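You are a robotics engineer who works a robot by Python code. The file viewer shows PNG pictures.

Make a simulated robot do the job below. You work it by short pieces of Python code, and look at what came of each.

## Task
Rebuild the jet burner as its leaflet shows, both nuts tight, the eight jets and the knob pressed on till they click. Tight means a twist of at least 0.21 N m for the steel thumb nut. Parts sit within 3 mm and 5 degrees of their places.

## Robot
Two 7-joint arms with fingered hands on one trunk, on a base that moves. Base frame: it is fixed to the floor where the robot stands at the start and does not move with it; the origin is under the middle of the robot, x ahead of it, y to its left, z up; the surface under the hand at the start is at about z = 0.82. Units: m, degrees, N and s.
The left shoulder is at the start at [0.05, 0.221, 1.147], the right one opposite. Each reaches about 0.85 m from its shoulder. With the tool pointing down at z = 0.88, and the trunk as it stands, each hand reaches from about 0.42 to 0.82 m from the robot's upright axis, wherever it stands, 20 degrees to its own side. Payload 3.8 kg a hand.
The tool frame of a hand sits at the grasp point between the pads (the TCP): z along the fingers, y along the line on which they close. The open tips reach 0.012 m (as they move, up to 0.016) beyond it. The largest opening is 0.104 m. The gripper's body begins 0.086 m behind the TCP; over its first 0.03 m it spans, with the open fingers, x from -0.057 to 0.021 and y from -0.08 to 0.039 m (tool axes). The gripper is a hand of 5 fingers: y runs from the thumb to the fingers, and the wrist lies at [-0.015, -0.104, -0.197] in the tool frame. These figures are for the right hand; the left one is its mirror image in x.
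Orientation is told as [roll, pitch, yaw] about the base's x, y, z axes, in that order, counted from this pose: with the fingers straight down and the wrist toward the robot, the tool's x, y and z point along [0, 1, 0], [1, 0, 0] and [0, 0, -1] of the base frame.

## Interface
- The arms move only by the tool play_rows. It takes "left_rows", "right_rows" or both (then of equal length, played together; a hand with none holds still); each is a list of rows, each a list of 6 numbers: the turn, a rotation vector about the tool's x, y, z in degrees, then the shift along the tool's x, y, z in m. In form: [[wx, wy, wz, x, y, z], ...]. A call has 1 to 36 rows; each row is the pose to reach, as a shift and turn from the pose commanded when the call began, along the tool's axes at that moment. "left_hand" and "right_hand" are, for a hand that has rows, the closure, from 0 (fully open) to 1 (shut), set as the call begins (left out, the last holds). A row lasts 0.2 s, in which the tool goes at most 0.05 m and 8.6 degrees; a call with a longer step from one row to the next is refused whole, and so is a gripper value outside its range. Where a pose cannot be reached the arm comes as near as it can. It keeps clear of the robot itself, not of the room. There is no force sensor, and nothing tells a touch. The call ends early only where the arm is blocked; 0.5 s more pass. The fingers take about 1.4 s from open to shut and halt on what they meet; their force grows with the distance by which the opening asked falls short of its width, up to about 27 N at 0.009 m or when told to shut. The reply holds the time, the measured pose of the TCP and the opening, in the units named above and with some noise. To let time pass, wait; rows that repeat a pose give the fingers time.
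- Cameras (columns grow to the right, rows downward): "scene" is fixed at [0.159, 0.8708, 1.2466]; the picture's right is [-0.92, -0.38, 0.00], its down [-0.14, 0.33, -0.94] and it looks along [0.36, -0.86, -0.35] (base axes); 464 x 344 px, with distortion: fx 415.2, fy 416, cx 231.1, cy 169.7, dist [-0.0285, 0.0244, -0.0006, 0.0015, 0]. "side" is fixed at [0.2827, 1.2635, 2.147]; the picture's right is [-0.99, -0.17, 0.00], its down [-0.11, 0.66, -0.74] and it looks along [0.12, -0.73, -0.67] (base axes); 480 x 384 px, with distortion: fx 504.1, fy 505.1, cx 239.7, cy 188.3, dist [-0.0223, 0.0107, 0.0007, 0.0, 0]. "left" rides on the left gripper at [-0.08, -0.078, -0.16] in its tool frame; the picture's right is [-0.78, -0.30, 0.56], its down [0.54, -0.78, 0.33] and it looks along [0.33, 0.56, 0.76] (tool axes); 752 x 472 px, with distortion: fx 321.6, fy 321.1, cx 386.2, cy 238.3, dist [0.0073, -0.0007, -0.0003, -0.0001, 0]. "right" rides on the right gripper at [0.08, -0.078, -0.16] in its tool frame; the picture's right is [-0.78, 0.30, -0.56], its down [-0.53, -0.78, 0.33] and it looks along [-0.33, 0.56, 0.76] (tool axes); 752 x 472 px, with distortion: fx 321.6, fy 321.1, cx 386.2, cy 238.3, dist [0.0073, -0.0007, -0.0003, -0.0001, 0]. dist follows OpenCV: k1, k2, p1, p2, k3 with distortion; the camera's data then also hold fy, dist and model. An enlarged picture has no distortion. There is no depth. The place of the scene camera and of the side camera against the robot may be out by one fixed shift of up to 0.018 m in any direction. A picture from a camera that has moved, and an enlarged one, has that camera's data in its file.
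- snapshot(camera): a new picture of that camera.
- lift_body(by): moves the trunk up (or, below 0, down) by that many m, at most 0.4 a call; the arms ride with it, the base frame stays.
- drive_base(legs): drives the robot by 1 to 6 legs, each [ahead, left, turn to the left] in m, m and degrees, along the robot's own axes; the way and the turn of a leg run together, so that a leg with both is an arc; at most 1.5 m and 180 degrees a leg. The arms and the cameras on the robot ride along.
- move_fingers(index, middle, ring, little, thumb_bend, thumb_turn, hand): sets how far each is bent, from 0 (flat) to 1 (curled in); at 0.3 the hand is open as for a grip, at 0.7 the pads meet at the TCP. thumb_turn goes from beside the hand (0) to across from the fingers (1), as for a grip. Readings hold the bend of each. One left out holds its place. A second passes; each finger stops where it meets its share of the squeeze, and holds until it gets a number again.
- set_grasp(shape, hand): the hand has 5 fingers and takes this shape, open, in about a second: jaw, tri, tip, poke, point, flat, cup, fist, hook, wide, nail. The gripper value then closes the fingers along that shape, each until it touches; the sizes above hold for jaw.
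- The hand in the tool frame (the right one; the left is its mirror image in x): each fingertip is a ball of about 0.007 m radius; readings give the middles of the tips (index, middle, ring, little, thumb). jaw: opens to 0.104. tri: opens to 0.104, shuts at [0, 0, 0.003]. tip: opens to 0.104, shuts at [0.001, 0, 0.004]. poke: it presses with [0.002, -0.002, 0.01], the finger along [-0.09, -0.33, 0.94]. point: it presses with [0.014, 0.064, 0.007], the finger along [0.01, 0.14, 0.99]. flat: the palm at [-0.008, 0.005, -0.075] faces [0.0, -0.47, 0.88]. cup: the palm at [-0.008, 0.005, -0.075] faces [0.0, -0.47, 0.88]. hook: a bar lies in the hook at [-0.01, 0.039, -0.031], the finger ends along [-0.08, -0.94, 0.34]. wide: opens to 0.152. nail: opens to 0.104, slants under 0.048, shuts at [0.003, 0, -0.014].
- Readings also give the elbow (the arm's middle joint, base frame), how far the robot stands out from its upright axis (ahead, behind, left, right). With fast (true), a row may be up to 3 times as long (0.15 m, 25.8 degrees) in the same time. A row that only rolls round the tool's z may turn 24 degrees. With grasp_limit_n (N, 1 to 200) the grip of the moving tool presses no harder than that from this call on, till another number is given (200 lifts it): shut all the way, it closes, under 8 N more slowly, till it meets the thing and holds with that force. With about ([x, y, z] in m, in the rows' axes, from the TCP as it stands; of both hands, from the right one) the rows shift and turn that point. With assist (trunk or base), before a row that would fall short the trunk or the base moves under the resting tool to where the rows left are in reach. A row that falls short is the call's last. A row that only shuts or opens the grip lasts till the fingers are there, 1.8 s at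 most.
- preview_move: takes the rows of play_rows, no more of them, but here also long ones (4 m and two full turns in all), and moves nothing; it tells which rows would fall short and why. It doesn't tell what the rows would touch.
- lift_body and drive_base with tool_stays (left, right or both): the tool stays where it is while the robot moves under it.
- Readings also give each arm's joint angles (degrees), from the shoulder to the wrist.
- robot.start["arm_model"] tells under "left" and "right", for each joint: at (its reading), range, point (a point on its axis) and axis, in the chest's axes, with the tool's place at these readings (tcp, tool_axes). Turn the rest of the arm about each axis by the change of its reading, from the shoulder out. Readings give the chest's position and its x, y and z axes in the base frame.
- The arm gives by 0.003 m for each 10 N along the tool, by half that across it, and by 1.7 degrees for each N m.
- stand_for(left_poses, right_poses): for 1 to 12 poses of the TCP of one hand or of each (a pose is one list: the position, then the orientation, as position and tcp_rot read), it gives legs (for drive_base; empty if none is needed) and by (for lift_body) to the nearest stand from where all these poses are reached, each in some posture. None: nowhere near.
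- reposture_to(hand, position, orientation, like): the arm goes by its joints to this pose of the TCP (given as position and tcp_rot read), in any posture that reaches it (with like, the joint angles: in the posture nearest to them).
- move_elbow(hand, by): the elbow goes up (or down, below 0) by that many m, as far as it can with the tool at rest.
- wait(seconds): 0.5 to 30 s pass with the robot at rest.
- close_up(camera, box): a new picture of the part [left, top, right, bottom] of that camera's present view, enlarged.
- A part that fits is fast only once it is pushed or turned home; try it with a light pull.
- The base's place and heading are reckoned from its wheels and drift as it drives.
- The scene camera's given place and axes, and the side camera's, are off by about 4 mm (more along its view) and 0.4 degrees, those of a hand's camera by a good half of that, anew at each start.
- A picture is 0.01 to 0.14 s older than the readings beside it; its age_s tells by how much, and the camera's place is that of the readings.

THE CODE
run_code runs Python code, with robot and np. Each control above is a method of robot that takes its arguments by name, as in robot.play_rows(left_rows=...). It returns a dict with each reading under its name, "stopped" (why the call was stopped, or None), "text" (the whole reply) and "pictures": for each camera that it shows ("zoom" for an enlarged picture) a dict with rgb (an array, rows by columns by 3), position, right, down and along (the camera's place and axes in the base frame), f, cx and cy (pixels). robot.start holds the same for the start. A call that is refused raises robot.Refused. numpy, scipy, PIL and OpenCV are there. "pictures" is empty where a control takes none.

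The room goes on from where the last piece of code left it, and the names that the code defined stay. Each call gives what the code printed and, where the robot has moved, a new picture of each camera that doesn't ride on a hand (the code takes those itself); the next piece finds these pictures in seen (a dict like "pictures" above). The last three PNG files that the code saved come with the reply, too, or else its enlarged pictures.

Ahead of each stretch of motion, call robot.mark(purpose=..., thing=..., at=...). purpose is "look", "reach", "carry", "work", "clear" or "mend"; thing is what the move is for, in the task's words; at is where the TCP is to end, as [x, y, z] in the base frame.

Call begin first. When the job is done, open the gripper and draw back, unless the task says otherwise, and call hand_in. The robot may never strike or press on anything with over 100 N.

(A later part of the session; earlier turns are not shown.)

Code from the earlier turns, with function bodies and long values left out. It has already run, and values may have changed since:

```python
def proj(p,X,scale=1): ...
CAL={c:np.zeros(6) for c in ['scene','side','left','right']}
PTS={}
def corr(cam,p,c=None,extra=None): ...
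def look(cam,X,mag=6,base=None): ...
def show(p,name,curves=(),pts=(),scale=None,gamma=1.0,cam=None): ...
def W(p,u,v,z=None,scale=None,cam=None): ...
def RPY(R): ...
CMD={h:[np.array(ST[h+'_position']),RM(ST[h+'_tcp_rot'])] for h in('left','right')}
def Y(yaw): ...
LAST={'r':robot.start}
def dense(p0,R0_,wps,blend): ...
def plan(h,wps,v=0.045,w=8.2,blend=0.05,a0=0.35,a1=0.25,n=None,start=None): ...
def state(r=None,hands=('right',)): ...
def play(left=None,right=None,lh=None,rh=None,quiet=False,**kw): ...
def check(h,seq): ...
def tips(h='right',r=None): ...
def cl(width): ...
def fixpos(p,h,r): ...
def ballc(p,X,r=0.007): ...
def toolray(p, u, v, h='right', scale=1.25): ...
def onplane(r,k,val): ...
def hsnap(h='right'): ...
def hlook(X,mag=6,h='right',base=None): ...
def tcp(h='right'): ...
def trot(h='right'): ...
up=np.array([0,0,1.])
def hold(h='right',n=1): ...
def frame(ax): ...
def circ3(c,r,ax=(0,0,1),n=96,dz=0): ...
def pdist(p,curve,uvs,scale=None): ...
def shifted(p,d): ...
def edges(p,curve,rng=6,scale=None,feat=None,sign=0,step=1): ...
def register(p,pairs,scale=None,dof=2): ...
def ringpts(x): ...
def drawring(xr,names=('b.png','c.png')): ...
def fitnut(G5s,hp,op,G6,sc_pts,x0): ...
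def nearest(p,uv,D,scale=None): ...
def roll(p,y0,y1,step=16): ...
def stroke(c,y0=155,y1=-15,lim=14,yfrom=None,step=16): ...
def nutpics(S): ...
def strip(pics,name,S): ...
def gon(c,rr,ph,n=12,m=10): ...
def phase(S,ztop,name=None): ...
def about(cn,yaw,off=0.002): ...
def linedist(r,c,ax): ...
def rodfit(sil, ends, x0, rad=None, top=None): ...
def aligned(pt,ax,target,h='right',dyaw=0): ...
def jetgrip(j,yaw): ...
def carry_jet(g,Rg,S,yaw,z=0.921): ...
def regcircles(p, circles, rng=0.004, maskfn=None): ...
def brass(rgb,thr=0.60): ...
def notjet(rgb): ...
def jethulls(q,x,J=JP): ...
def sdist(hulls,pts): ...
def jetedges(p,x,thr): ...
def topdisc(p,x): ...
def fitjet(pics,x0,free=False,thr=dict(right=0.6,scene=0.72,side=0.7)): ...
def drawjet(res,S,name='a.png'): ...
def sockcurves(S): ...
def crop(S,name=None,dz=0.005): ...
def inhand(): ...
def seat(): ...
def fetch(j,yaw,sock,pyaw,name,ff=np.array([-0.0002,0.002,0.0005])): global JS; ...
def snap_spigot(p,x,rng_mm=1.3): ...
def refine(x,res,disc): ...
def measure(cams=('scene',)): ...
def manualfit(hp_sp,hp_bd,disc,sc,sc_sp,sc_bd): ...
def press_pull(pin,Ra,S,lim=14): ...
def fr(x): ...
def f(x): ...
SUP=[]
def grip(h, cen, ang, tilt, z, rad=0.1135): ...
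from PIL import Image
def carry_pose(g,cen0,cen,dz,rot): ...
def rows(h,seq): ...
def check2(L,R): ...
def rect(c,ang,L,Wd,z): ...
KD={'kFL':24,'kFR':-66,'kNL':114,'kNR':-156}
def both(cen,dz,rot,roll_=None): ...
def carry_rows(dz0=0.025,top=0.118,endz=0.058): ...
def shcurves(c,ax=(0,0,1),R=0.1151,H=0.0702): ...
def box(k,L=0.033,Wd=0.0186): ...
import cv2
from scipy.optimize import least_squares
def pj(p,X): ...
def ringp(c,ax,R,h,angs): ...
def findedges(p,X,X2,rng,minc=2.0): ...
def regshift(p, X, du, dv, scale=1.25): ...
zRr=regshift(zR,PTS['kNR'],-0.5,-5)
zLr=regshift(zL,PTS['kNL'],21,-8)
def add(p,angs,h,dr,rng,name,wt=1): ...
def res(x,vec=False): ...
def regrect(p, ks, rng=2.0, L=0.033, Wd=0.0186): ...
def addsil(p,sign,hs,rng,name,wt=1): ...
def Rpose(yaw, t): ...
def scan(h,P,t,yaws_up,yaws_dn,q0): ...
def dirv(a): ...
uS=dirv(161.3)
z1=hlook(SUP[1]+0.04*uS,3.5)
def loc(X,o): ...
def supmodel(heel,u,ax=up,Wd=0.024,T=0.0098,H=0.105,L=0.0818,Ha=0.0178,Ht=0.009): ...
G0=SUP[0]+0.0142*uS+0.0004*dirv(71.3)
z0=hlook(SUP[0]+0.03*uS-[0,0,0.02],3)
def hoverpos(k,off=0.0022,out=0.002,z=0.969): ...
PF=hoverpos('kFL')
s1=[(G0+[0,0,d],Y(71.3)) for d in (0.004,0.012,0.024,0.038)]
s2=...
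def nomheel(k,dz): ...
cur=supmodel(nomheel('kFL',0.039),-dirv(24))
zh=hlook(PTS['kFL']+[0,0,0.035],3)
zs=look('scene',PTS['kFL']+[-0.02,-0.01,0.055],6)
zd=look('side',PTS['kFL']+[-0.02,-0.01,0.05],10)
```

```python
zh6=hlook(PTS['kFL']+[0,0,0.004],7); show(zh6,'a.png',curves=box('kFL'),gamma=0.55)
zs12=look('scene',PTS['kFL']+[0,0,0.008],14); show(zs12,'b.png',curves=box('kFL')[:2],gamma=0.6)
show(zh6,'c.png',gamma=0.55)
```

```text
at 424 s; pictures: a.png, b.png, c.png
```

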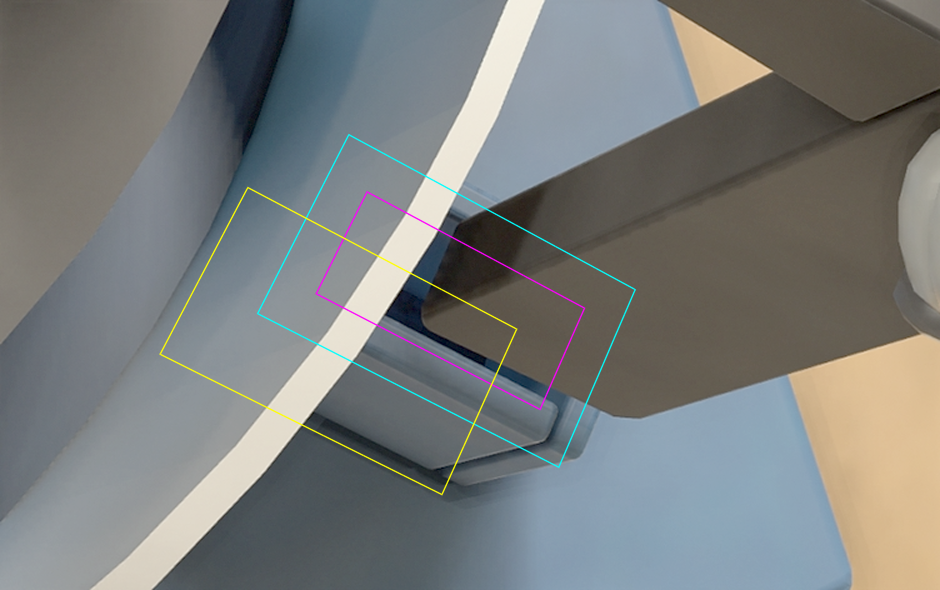

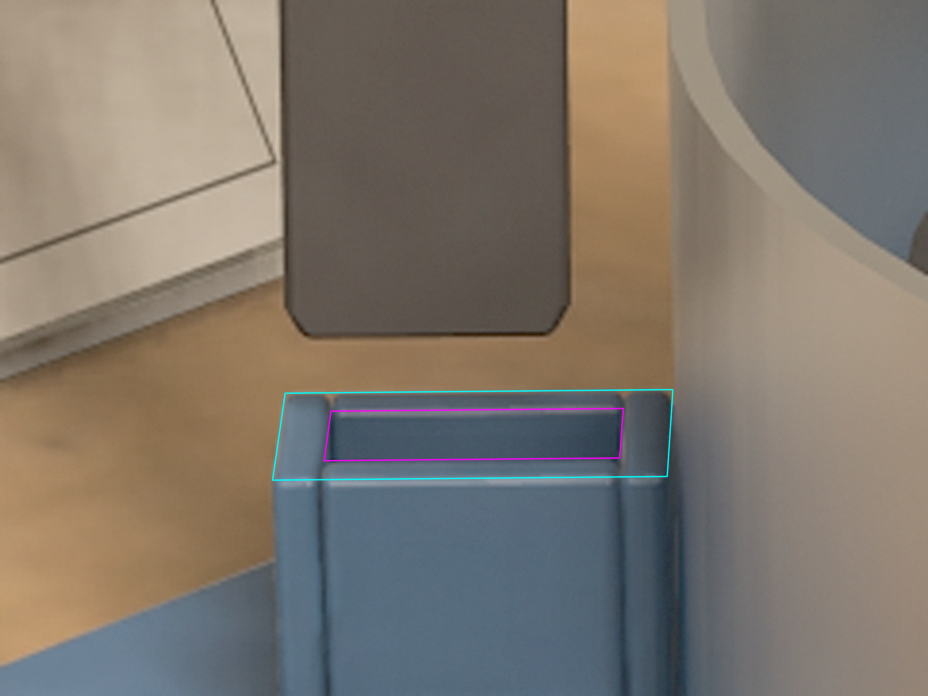

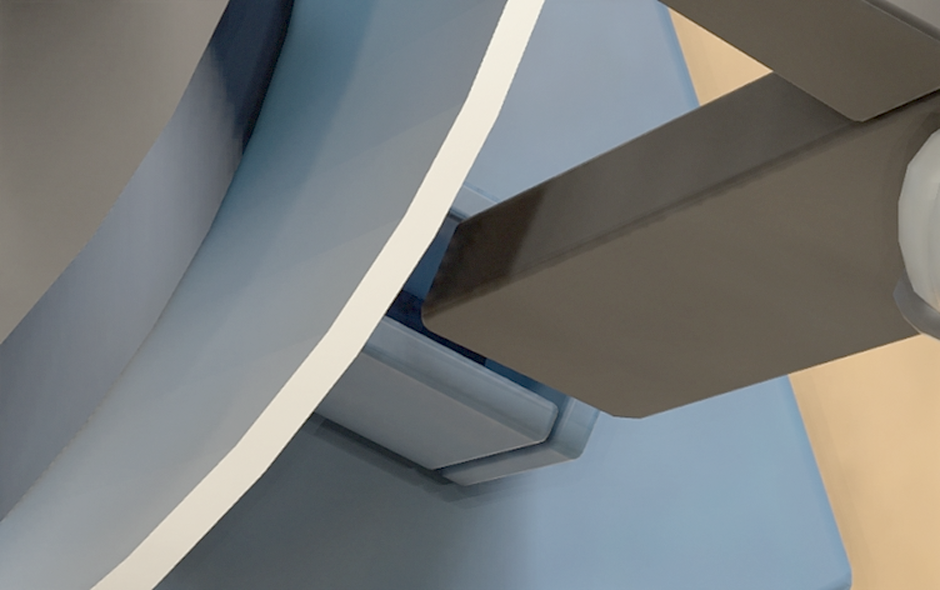

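```python
from scipy.spatial.transform import Rotation as Rot
SW,ST,SHh,SL,SHa,SHt=0.024,0.010,0.105,0.0818,0.0178,0.009
def hull_edges(V):
    from scipy.spatial import ConvexHull
    return V
LEG=np.array([[a,s*ST/2,b] for a in (0,SW) for s in (-1,1) for b in (0,-SHh+0.003)]+[[a,s*(ST/2-0.002),-SHh] for a in (0.002,SW-0.002) for s in (-1,1)])
ARM=np.array([[a,s*ST/2,b] for a,b in ((SW,0),(SL,0),(SL,-SHt),(SW,-SHa)) for s in (-1,1)])
def supR(yaw,rv=(0,0,0)):
    return Rot.from_rotvec(np.radians(rv)).as_matrix()@Rot.from_euler('z',yaw,degrees=True).as_matrix()
FOOT=np.array([SW/2,0,-SHh])
def supw(V,foot,R): return foot+(V-FOOT)@R.T
def silsamples(p,foot,R,step=0.002):
    from scipy.spatial import ConvexHull
    out=[]; polys=[]
    for V in (LEG,ARM):
        U=pj(p,supw(V,foot,R)); hv=ConvexHull(U).vertices; polys.append((V[hv],U[hv]))
    for n,(Vh,Uh) in enumerate(polys):
        other=polys[1-n][1].astype(np.float32)
        for i in range(len(Vh)):
            A,B=Vh[i],Vh[(i+1)%len(Vh)]; Ln=np.linalg.norm(B-A)
            if Ln<0.005: continue
            for t in np.linspace(0.12,0.88,max(3,int(Ln/step))):
                X=A+t*(B-A); u=pj(p,supw(X[None],foot,R))[0]
                if cv2.pointPolygonTest(other,(float(u[0]),float(u[1])),True)>-3: continue
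                out.append((X,X+(B-A)/Ln*0.0005))
    return out
def fitsup(pics,foot,R,rngs=(0.003,0.0015,0.001),near=None,verbose=True):
    for rng in rngs:
        O=[]
        for ip,p in enumerate(pics):
            S=silsamples(p,foot,R)
            S=[s for s in S if not (s[0][0]<0.036 and s[0][2]>-0.026)]     # skip the part under the fingers
            X=np.array([s[0] for s in S]); X2=np.array([s[1] for s in S])
            z=(foot-np.array(p['position']))@np.array(p['along']); k=p['f']/z
            E=findedges(p,supw(X,foot,R),supw(X2,foot,R),max(1.5,rng*k),1.2)
            for x_,e in zip(X,E):
                if e is not None: O.append((ip,x_,e[0],e[1],k))
        def rs(x,vec=False):
            f=foot+x[:3]/1000; RR=Rot.from_rotvec(np.radians(x[3:6])).as_matrix()@R; o=np.zeros(len(O))
            for ip,p in enumerate(pics):
                I=[i for i,a in enumerate(O) if a[0]==ip]
                if not I: continue
                U=pj(p,supw(np.array([O[i][1] for i in I]),f,RR))
                o[I]=((U-np.array([O[i][2] for i in I]))*np.array([O[i][3] for i in I])).sum(1)/O[I[0]][4]*1000-x[6+ip]
            return o if vec else np.r_[o,x[6:]*3]
        f_=least_squares(rs,np.zeros(6+len(pics)),loss='cauchy',f_scale=0.25); x=f_.x
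        foot=foot+x[:3]/1000; R=Rot.from_rotvec(np.radians(x[3:6])).as_matrix()@R
    if verbose:
        o=rs(x,True); print('fit',[(sum(a[0]==ip for a in O),round(float(np.median(np.abs([v for v,a in zip(o,O) if a[0]==ip]))),2)) for ip in range(len(pics))],x[6:].round(2))
    return foot,R
def supcurves(foot,R): return supmodel(supw(np.zeros((1,3)),foot,R)[0],R[:,0],R[:,2],T=ST)
def supreport(k,foot,R):
    d=foot-PTS[k]; u=dirv(KD[k]); v=np.cross(up,u)
    yaw=np.degrees(np.arctan2(R[1,0],R[0,0]))
    print(k,'foot: out %.1f  ccw %.1f  above mouth %.1f mm; top leans out %.2f ccw %.2f deg; yaw err %.2f'%(1000*d@u,1000*d@v,1000*d[2],np.degrees(R[:,2]@u),np.degrees(R[:,2]@v),(yaw-KD[k]-180+180)%360-180))
zh6r=regshift(zh6,PTS['kFL'],20,-6.5); dcam=np.array(zh6r['position'])-np.array(zh6['position']); print(dcam*1000)
zhr=dict(zh); zhr['position']=np.array(zh['position'])+dcam
zsr=regshift(zs,PTS['kFL'],0,4/14*6,2)
foot0=PTS['kFL']+0.0035*dirv(24)-0.001*dirv(114)+[0,0,0.010]
foot,Rs=fitsup([zhr,zsr,zd],foot0,supR(204))
supreport('kFL',foot,Rs)
foot2,Rs2=fitsup([zhr,zsr],foot0,supR(204)); supreport('kFL',foot2,Rs2)
cur=supcurves(foot2,Rs2)
show(zhr,'a.png',curves=cur+box('kFL')[:2],gamma=0.6); show(zsr,'b.png',curves=cur+box('kFL')[:2],gamma=0.6); show(zh6r,'c.png',curves=cur+box('kFL')[:2],gamma=0.6)
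```

```text
[-0.6306 -1.4343 -1.2864]
fit [(76, 0.1), (154, 0.1), (54, 0.49)] [ 0.62  0.27 -0.01]
kFL foot: out 3.4  ccw -3.1  above mouth 9.6 mm; top leans out -0.77 ccw 1.43 deg; yaw err -0.56
fit [(79, 0.09), (154, 0.1)] [0.63 0.25]
kFL foot: out 3.4  ccw -3.1  above mouth 9.6 mm; top leans out -0.78 ccw 1.41 deg; yaw err -0.58
at 424 s; pictures: a.png, b.png, c.png
```

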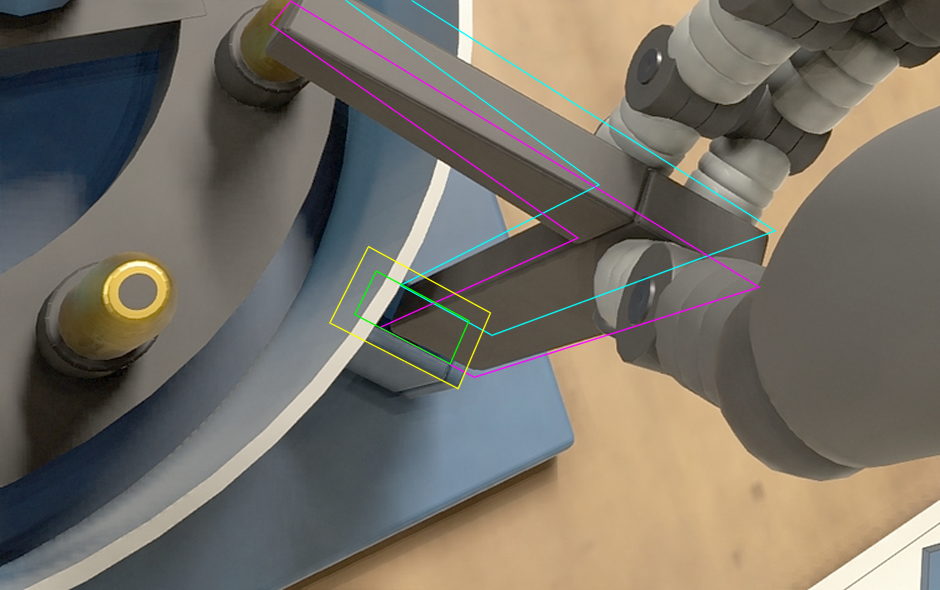

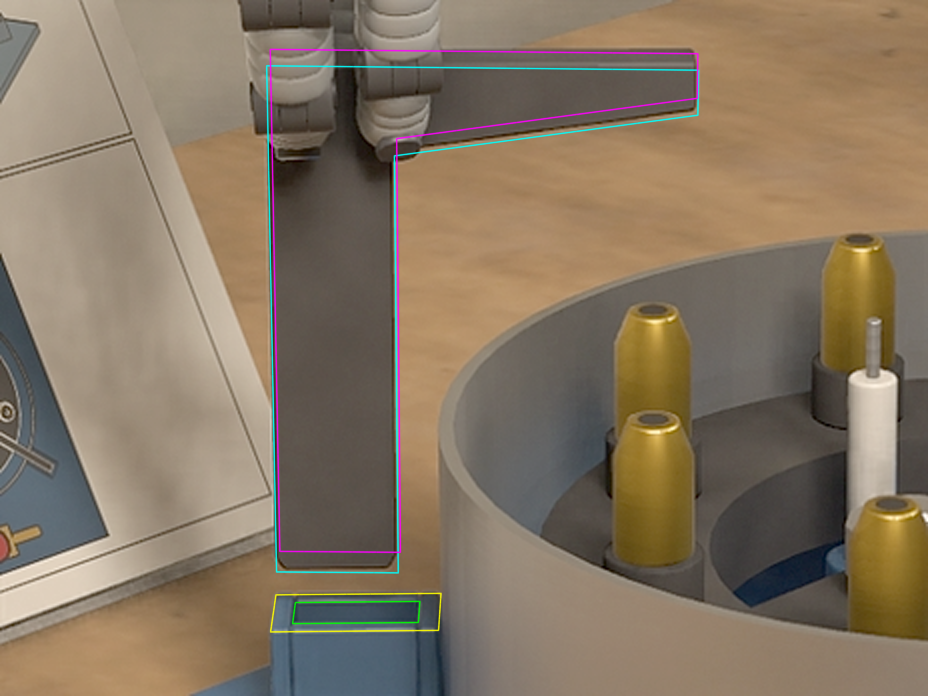

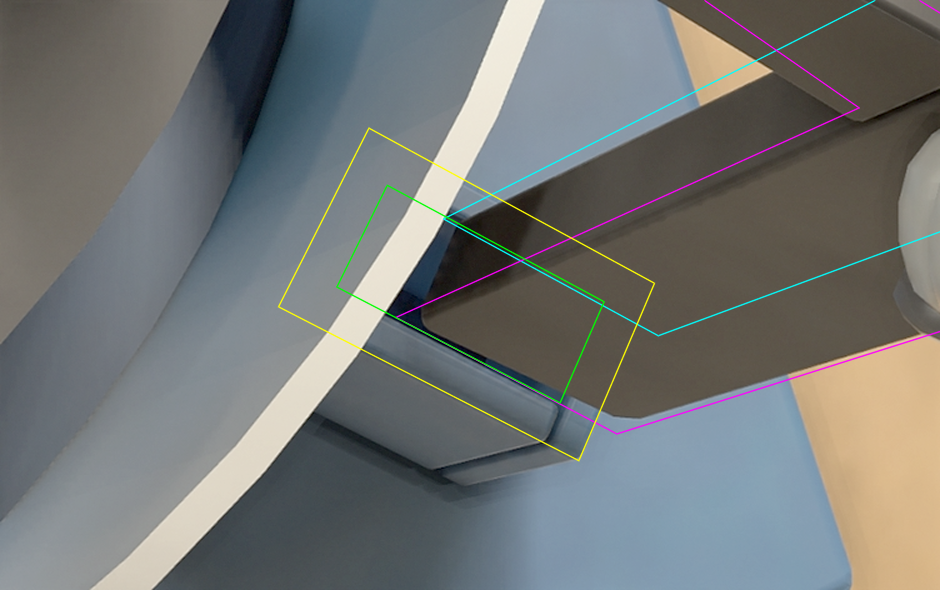

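```python
def supalign(k,foot,R,h='right'):
    Rc_=supR(KD[k]+180)@R.T
    return PTS[k]+Rc_@(CMD[h][0]-foot), Rc_@CMD[h][1]
PTS['kNR']=PTS['kNR']+0.0003*dirv(-156)
Pm,Rm_=supalign('kFL',foot2,Rs2); print(Pm,RPY(Rm_))
seq=[(Pm+[0,0,d],Rm_) for d in (0.006,0.003,0.0005,-0.002,-0.005,-0.0085,-0.012)]
play(right=seq)
def suppics(k,dz,names=('a.png','b.png')):
    cur=supcurves(PTS[k]+[0,0,dz],supR(KD[k]+180))
    zh=hlook(PTS[k]+[0,0,0.035],3); show(zh,names[0],curves=cur+box(k)[:1],gamma=0.6)
    zs=look('scene',PTS[k]-0.025*dirv(KD[k])+[0,0,0.04],6); show(zs,names[1],curves=cur+box(k)[:1],gamma=0.6)
    return zh,zs
zh,zs=suppics('kFL',-0.012)
```

```text
[0.5693 0.071  0.9595] [  0.7836  -1.4098 114.5787]
t=425.6 right [0.5685 0.0709 0.9595] [0.5, -1.8, 114.6] dev mm [-0.8 -0.1 12. ] deg [ 0.47 -0.1   0.01] w 0.0053
at 426 s; pictures: scene, side, a.png, b.png
```

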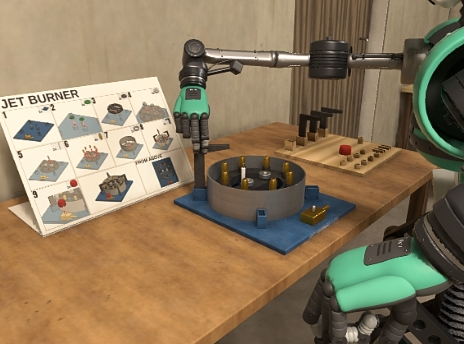

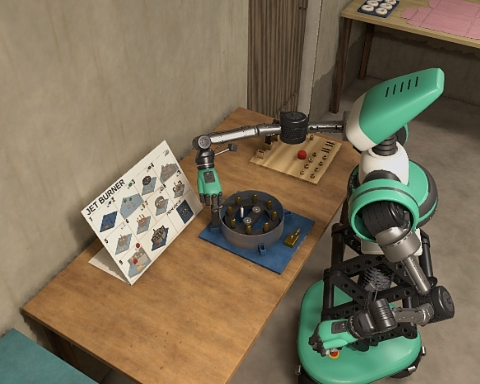

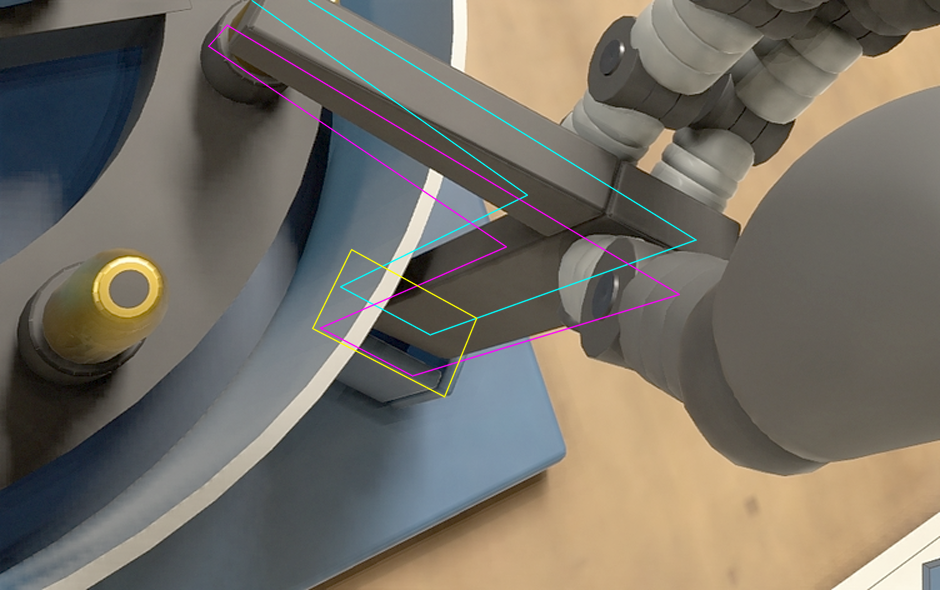

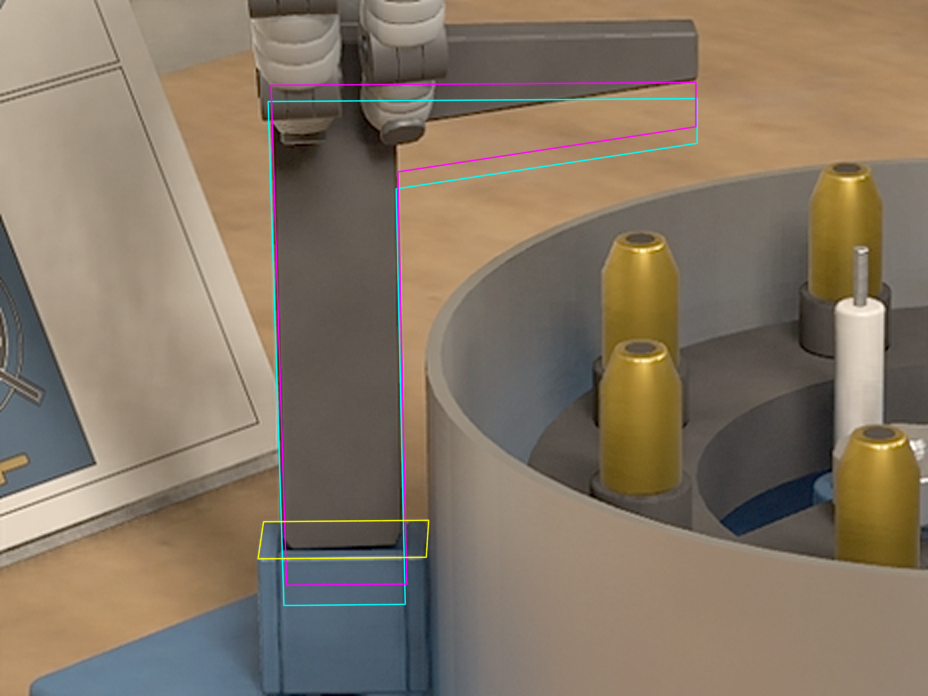

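```python
zh6=hlook(PTS['kFL']+[0,0,0.004],7); show(zh6,'a.png',curves=box('kFL'),gamma=0.55)
zs12=look('scene',PTS['kFL']+[0,0,0.008],14); show(zs12,'b.png',curves=box('kFL')[:2],gamma=0.6)
zd=look('side',PTS['kFL']+[0,0,0.008],20); show(zd,'c.png',curves=box('kFL')[:2],gamma=0.6)
print(LAST['r']['right_fingertips'])
```

```text
[[0.0093, 0.0069, 0.0042], [-0.0096, 0.0081, 0.0029], [-0.0257, -0.0046, -0.0641], [-0.0371, -0.0047, -0.0708], [-0.0013, -0.0108, 0.0023]]
at 426 s; pictures: a.png, b.png, c.png
```

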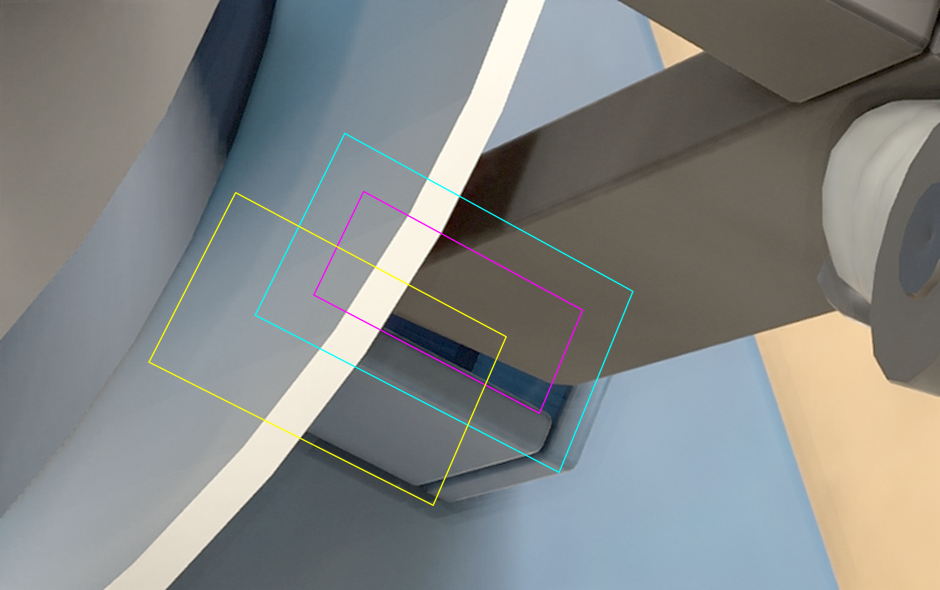

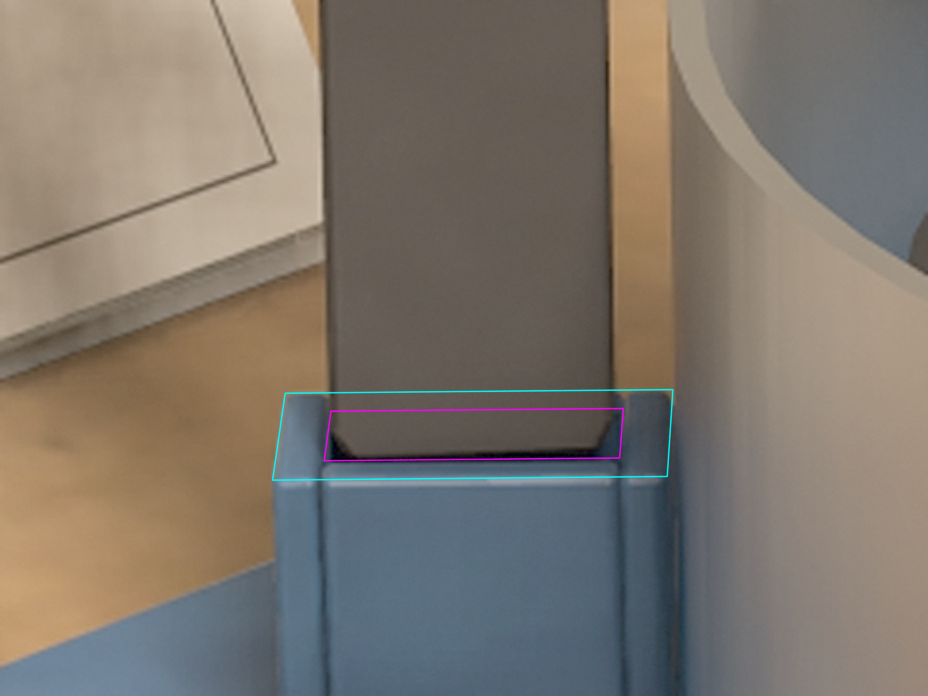

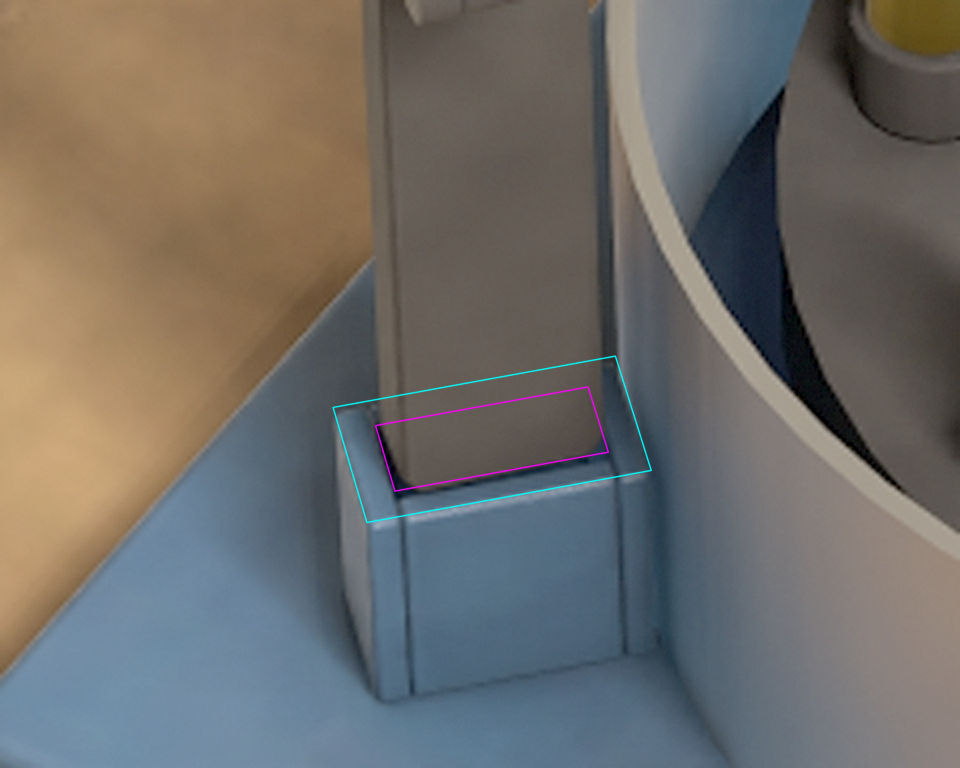

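```python
ST=0.0096
LEG=np.array([[a,s*ST/2,b] for a in (0,SW) for s in (-1,1) for b in (0,-SHh+0.003)]+[[a,s*ST/2,-SHh] for a in (0.002,SW-0.002) for s in (-1,1)])
ARM=np.array([[a,s*ST/2,b] for a,b in ((SW,0),(SL,0),(SL,-SHt),(SW,-SHa)) for s in (-1,1)])
f_,R_=fitsup([zhr,zsr],foot0,supR(204)); supreport('kFL',f_,R_)
zh6r2=regshift(zh6,PTS['kFL'],13,0); dcam=np.array(zh6r2['position'])-np.array(zh6['position']); print(dcam*1000)
zhr2=dict(zh); zhr2['position']=np.array(zh['position'])+dcam
zsr2=regshift(zs,PTS['kFL'],0,4/14*6,2)
f2,R2=fitsup([zhr2,zsr2],PTS['kFL']+0.001*dirv(114),supR(204)); supreport('kFL',f2,R2)
cur=supcurves(f2,R2)
show(zh6r2,'a.png',curves=cur+box('kFL')[:2],gamma=0.55); show(zsr2,'b.png',curves=cur+box('kFL')[:2],gamma=0.6); show(zhr2,'c.png',curves=cur+box('kFL')[:2],gamma=0.6)
```

```text
fit [(77, 0.14), (152, 0.09)] [0.47 0.24]
kFL foot: out 3.4  ccw -3.3  above mouth 9.7 mm; top leans out -0.83 ccw 1.69 deg; yaw err -0.37
[-0.7315 -0.7124 -0.6881]
fit [(87, 0.06), (148, 0.12)] [0.5  0.14]
kFL foot: out -0.3  ccw 0.5  above mouth 0.1 mm; top leans out -0.19 ccw -0.54 deg; yaw err 0.73
at 426 s; pictures: a.png, b.png, c.png
```

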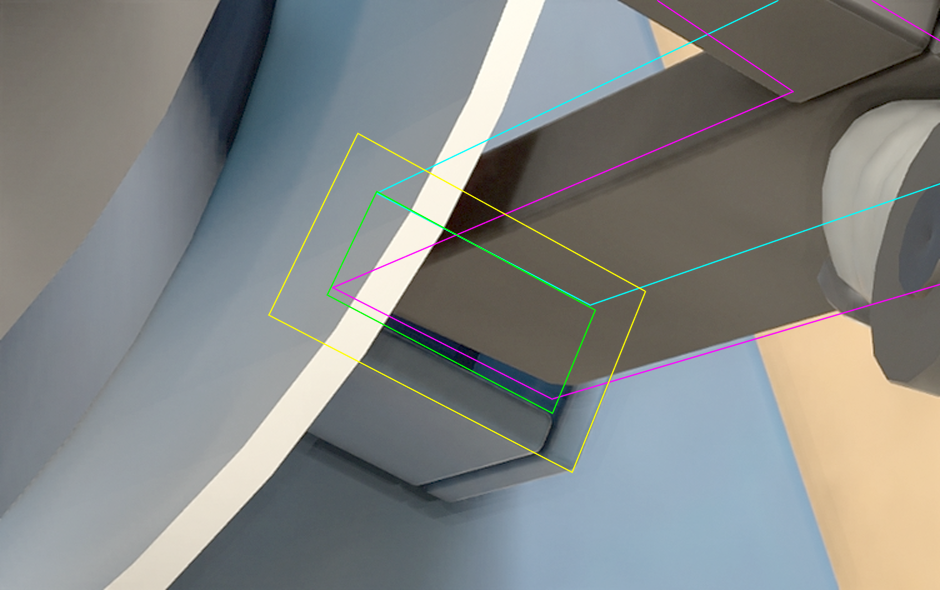

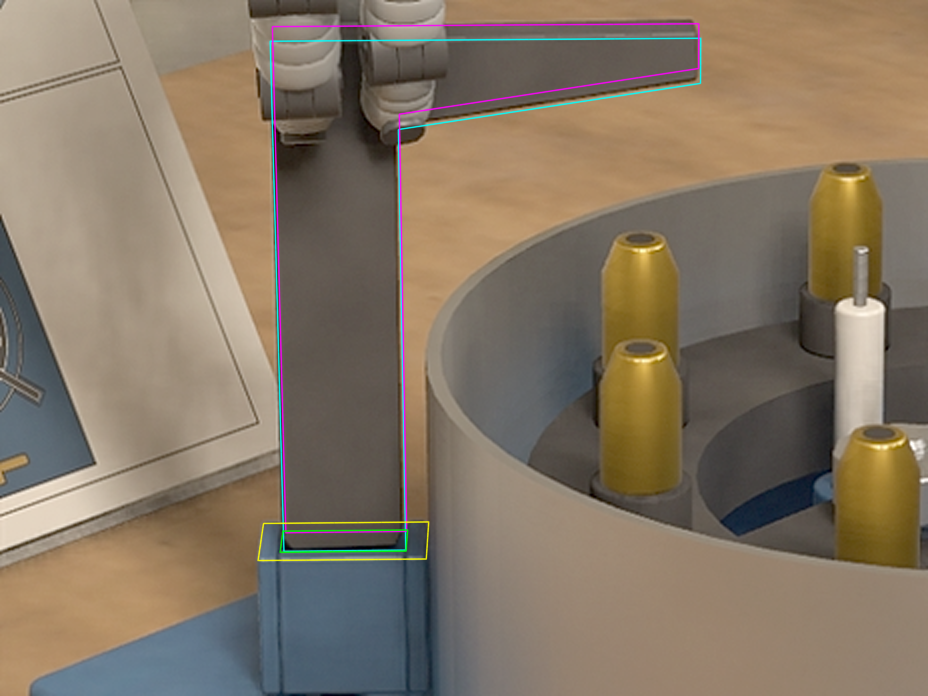

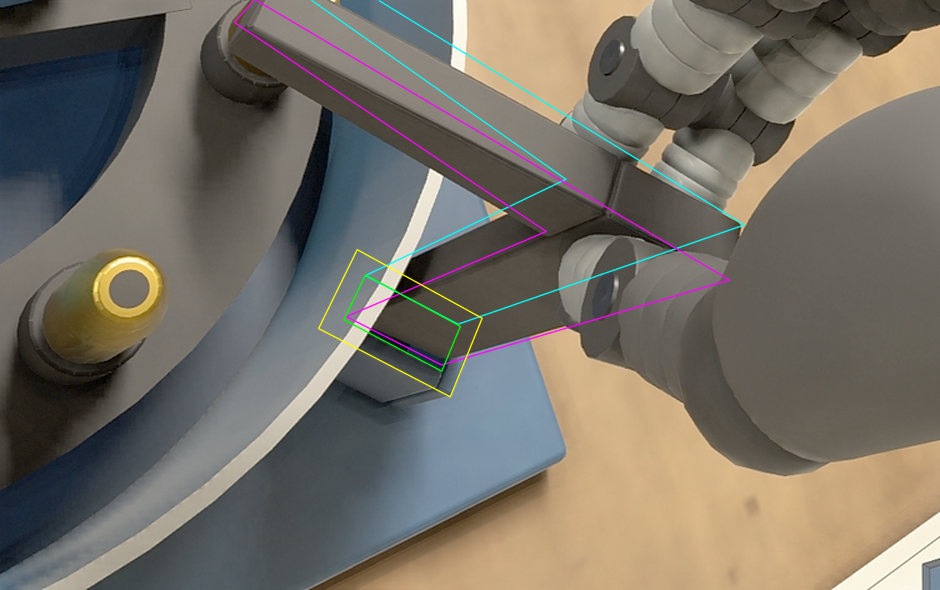

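```python
vv=dirv(114); uu=dirv(24)
Rz=lambda a: Rot.from_euler('z',a,degrees=True).as_matrix()
Rm2=Rz(-0.4)@Rm_
Pm2=Pm-0.0006*vv+0.0003*uu
robot.mark(purpose='mend',thing='first pan support',at=[float(Pm[0]),float(Pm[1]),0.930])
play(right=[(Pm+[0,0,-0.004],Rm_),(Pm2+[0,0,0.005],Rm2),(Pm2+[0,0,0.0055],Rm2),(Pm2+[0,0,0.003],Rm2),(Pm2+[0,0,0.0008],Rm2)])
def sockedges(k,p,hidden=None):
    pass
def pics3(k,dz=0.004):
    zh6=hlook(PTS[k]+[0,0,0.004],7); zh=hlook(PTS[k]+[0,0,0.035],3)
    zs=look('scene',PTS[k]-0.025*dirv(KD[k])+[0,0,0.05],6)
    return zh6,zh,zs
zh6,zh,zs=pics3('kFL')
show(zh6,'a.png',curves=box('kFL'),gamma=0.55)
zs12=look('scene',PTS['kFL']+[0,0,0.008],14); show(zs12,'b.png',curves=box('kFL')[:2],gamma=0.6)
```

```text
t=427.2 right [0.57   0.0719 0.9606] [0.8, -1.7, 114.2] dev mm [0.2 1.4 0.3] deg [0.26 0.13 0.02] w 0.0046
at 427 s; pictures: scene, side, a.png, b.png
```

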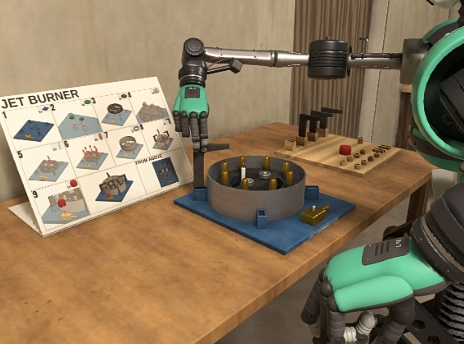

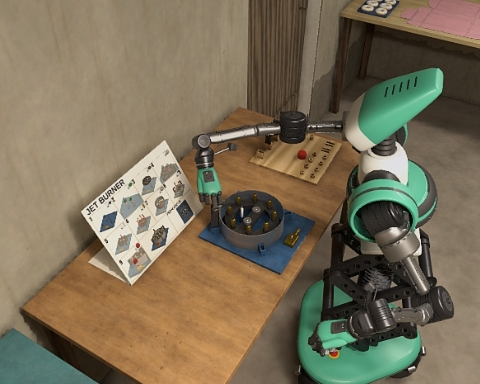

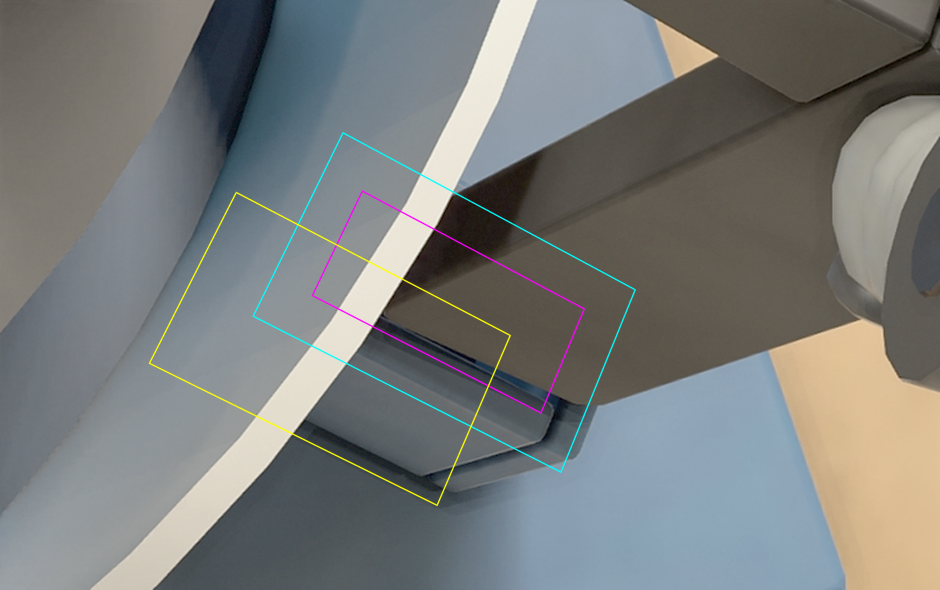

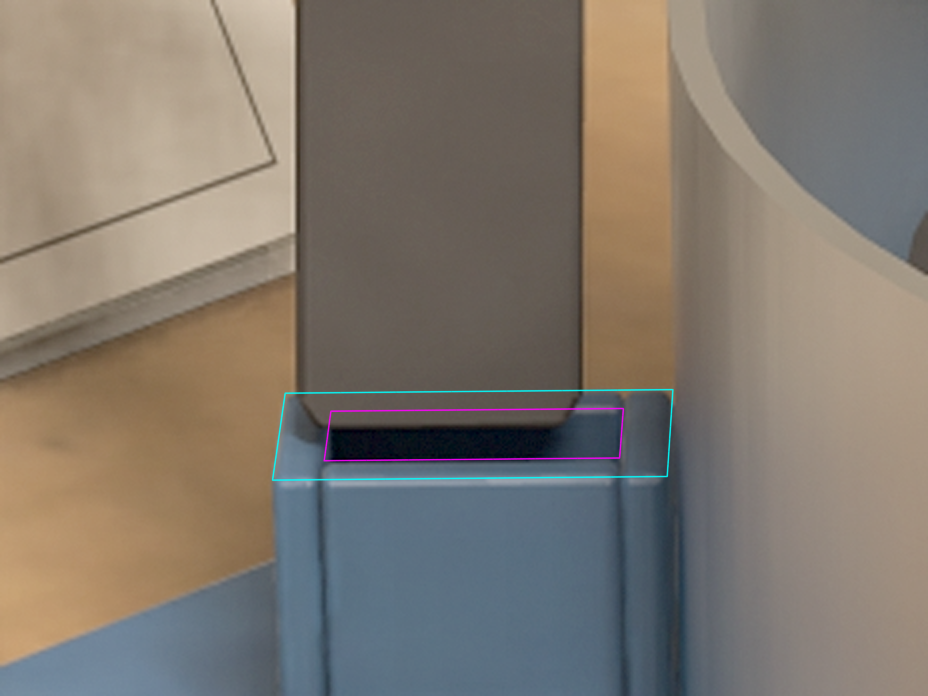

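```python
def regd(zh6,zh,k,du,dv):
    a=regshift(zh6,PTS[k],du,dv); d=np.array(a['position'])-np.array(zh6['position'])
    b=dict(zh); b['position']=np.array(zh['position'])+d; return a,b
a6,a3=regd(zh6,zh,'kFL',16,-11.5)
zsr3=regshift(zs,PTS['kFL'],0,4/14*6,2)
f3,R3=fitsup([a3,zsr3],PTS['kFL']+0.0025*uu-0.001*vv+[0,0,0.0015],supR(204)); supreport('kFL',f3,R3)
cur=supcurves(f3,R3)
show(a6,'a.png',curves=cur+box('kFL')[:2],gamma=0.55)
# side by side of the three close pictures, warped onto the mouth's plane
def topview(p,k,z=0.864,s=20,ext=(0.026,0.016)):
    u=dirv(KD[k]); v=np.cross(up,u)
    a=np.arange(-ext[0],ext[0],0.001/s); b=np.arange(ext[1],-ext[1],-0.001/s)
    A,B=np.meshgrid(a,b); X=np.array([PTS[k][0],PTS[k][1],z])+A[...,None]*u+B[...,None]*v
    U=pj(p,X.reshape(-1,3)).reshape(*A.shape,2).astype(np.float32)
    im=cv2.remap(p['rgb'],U[...,0],U[...,1],cv2.INTER_CUBIC)
    im=(255*(im/255.)**0.5).astype(np.uint8).copy()
    def P(x,y): return (int(round((x+ext[0])*1000*s)),int(round((ext[1]-y)*1000*s)))
    cv2.rectangle(im,P(-0.0124,0.0053),P(0.0124,-0.0053),(0,255,0),1); cv2.rectangle(im,P(-0.0165,0.0093),P(0.0165,-0.0093),(255,255,0),1)
    return im
Image.fromarray(np.concatenate([topview(q,'kFL',ext=(0.024,0.012)) for q in (zh6r2,a6)],0)).save('b.png')
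Image.fromarray(np.concatenate([topview(q,k,ext=(0.024,0.012)) for q,k in ((zRr,'kNR'),(zLr,'kNL'))],0)).save('c.png')
```

```text
fit [(79, 0.19), (147, 0.12)] [0.44 0.15]
kFL foot: out 2.5  ccw -1.9  above mouth 2.0 mm; top leans out -1.44 ccw 0.69 deg; yaw err 0.70
at 427 s; pictures: a.png, b.png, c.png
```

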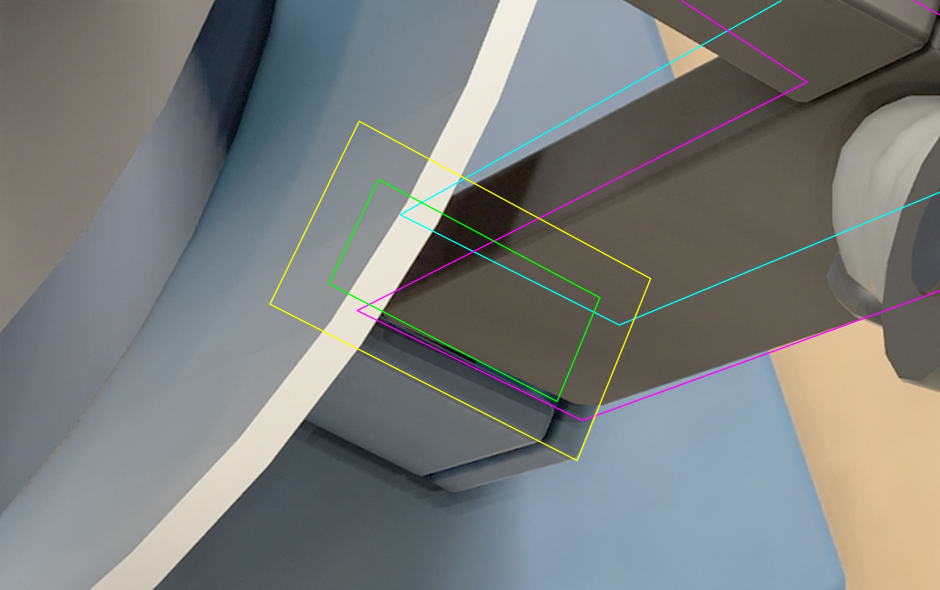

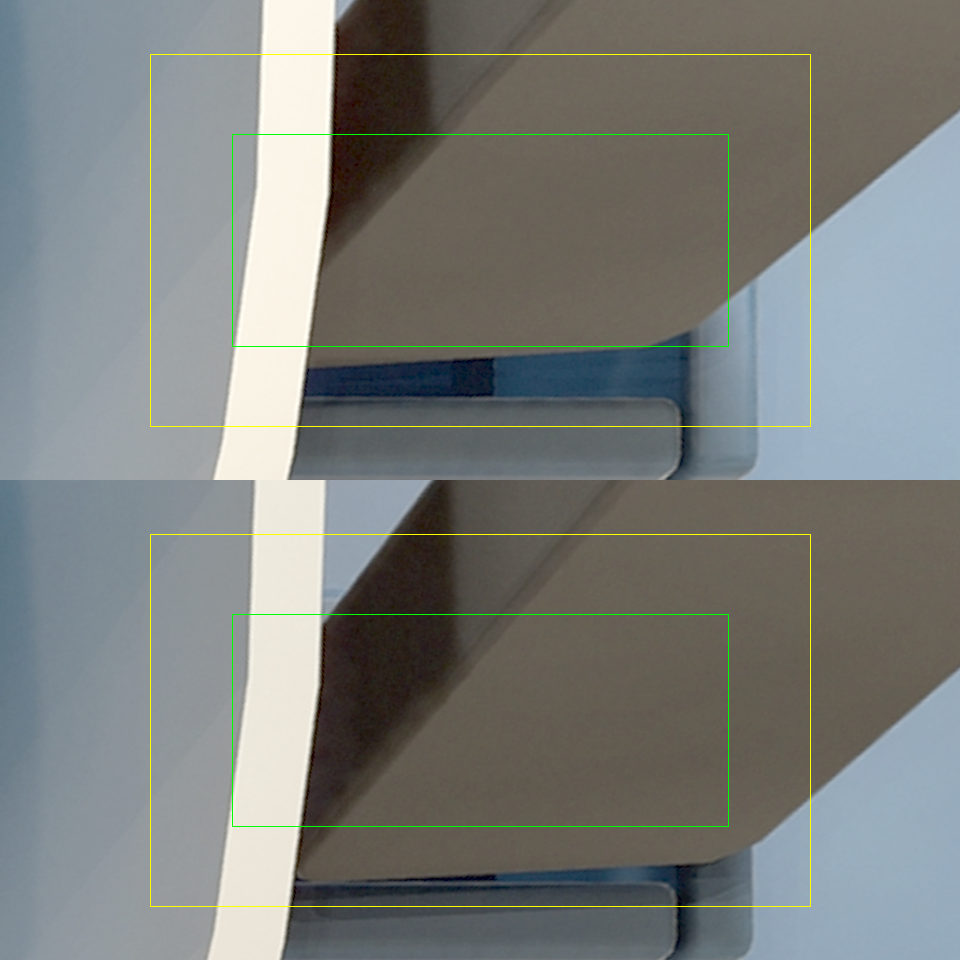

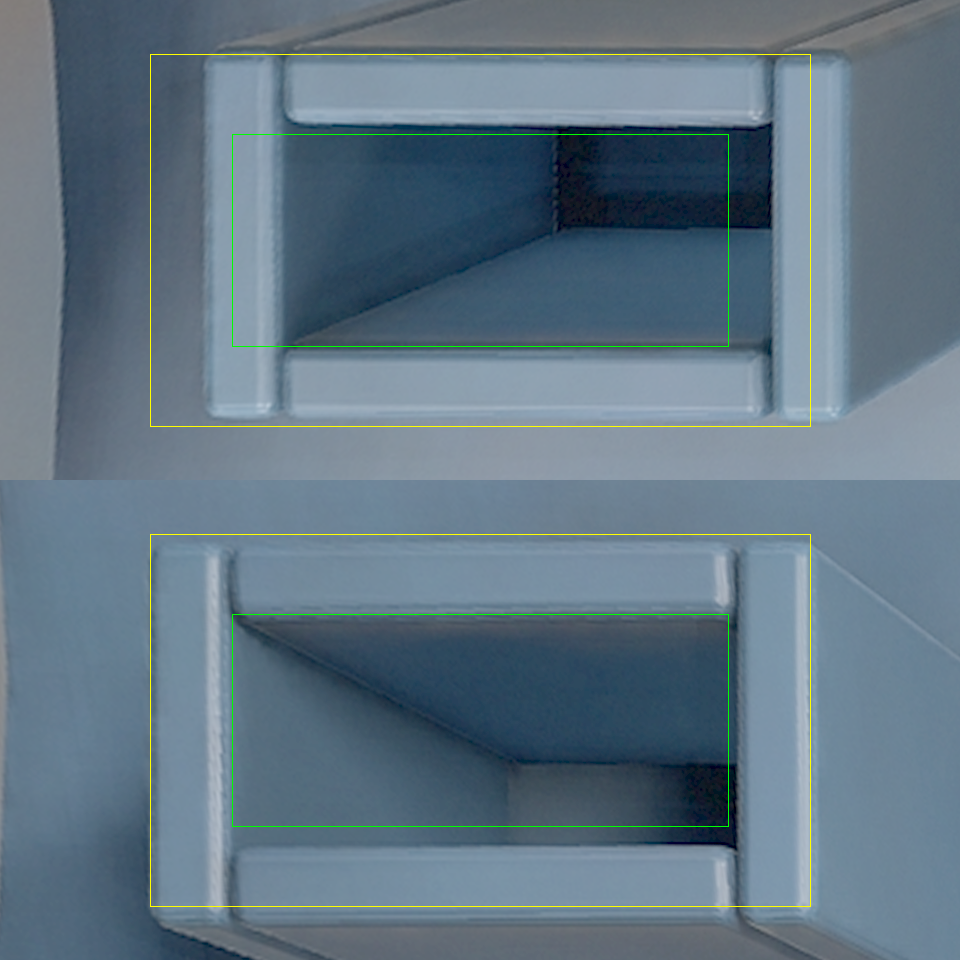

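```python
X=PTS['kFL']
for nm,p in (('hand',zh6),('scene',zs),('side',zd),('left',zLr)):
    print(nm,pj(p,X),proj(p,X),p.get('cam'),[k for k in p if k!='rgb'])
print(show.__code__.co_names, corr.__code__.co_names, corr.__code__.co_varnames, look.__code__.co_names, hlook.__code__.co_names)
q=corr(zh6,'right') if corr.__code__.co_argcount>1 else corr(zh6)
print(pj(q,X),proj(q,X),{k:v for k,v in q.items() if k!='rgb'})
print({k:v for k,v in zh6.items() if k!='rgb'})
```

```text
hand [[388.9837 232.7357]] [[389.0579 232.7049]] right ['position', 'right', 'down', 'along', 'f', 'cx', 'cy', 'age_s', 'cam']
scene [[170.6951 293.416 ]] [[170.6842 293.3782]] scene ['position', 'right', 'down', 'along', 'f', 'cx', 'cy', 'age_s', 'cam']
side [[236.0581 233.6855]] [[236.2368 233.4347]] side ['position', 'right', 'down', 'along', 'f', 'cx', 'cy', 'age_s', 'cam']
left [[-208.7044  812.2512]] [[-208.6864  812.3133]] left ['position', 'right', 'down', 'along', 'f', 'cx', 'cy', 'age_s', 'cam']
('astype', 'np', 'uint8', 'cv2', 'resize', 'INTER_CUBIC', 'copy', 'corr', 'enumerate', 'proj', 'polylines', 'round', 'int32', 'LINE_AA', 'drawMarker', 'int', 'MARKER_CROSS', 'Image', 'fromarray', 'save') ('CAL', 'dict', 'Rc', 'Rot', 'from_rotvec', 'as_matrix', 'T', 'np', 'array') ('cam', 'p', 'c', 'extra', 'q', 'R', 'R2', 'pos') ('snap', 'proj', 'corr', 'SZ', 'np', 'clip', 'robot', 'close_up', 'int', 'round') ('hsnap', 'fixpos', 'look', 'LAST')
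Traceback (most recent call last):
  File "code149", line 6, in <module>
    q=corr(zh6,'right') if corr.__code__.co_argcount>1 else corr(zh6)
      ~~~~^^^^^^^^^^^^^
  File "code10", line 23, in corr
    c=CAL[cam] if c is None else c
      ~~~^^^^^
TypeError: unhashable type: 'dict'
at 427 s; pictures: none, as the robot has not moved
```

```python
print(CAL)
_cc={}
def pj(p,X):
    key=(p['cam'],tuple(np.round(p['position'],7)),tuple(np.round(p['along'],7)),tuple(np.round(p['right'],7)))
    if key not in _cc:
        q=corr(p['cam'],p); _cc[key]=[np.array(q[k],float) for k in ('position','right','down','along')]
    o,r_,d_,a_=_cc[key]
    X=np.atleast_2d(X)-o; z=X@a_
    return np.stack([p['cx']+p['f']*(X@r_)/z, p['cy']+p.get('fy',p['f'])*(X@d_)/z],1)
for nm,p in (('hand',zh6),('scene',zs),('side',zd)):
    print(nm,pj(p,X),proj(corr(p['cam'],p),X),proj(p,X))
f_,R_=fitsup([zhr,zsr],foot0,supR(204)); supreport('kFL',f_,R_)
f2,R2=fitsup([zhr2,zsr2],PTS['kFL']+0.001*dirv(114),supR(204)); supreport('kFL',f2,R2)
f3,R3=fitsup([a3,zsr3],PTS['kFL']+0.0025*uu-0.001*vv+[0,0,0.0015],supR(204)); supreport('kFL',f3,R3)
Image.fromarray(np.concatenate([topview(q,'kFL',ext=(0.024,0.012)) for q in (zh6r,zh6r2,a6)],0)).save('b.png')
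show(a3,'a.png',curves=supcurves(f3,R3)+box('kFL')[:2],gamma=0.55)
```

```text
{'scene': array([ 0.0028,  0.0058,  0.0044,  0.0013,  0.0031, -0.0044]), 'side': array([-0.0002,  0.0104,  0.0064, -0.0003,  0.002 ,  0.002 ]), 'left': array([ 0.0005, -0.0003,  0.0007,  0.0016, -0.0005, -0.0017]), 'right': array([ 0.0008,  0.0002, -0.0002,  0.0043,  0.0084, -0.0012])}
hand [[361.1612 241.4322]] [[361.1612 241.4322]] [[389.0579 232.7049]]
scene [[171.5955 293.156 ]] [[171.5955 293.156 ]] [[170.6842 293.3782]]
side [[245.4109 218.8977]] [[245.4109 218.8977]] [[236.2368 233.4347]]
fit [(86, 0.14), (152, 0.1)] [0.48 0.03]
kFL foot: out 3.9  ccw -3.2  above mouth 9.8 mm; top leans out -0.76 ccw 1.54 deg; yaw err 1.74
fit [(63, 0.12), (151, 0.07)] [0.74 0.08]
kFL foot: out 0.1  ccw 0.3  above mouth 0.8 mm; top leans out -0.11 ccw -0.19 deg; yaw err 0.34
fit [(59, 0.18), (152, 0.09)] [0.65 0.09]
kFL foot: out 3.0  ccw -2.1  above mouth 2.7 mm; top leans out -1.42 ccw 0.95 deg; yaw err 0.10
at 427 s; pictures: b.png, a.png
```

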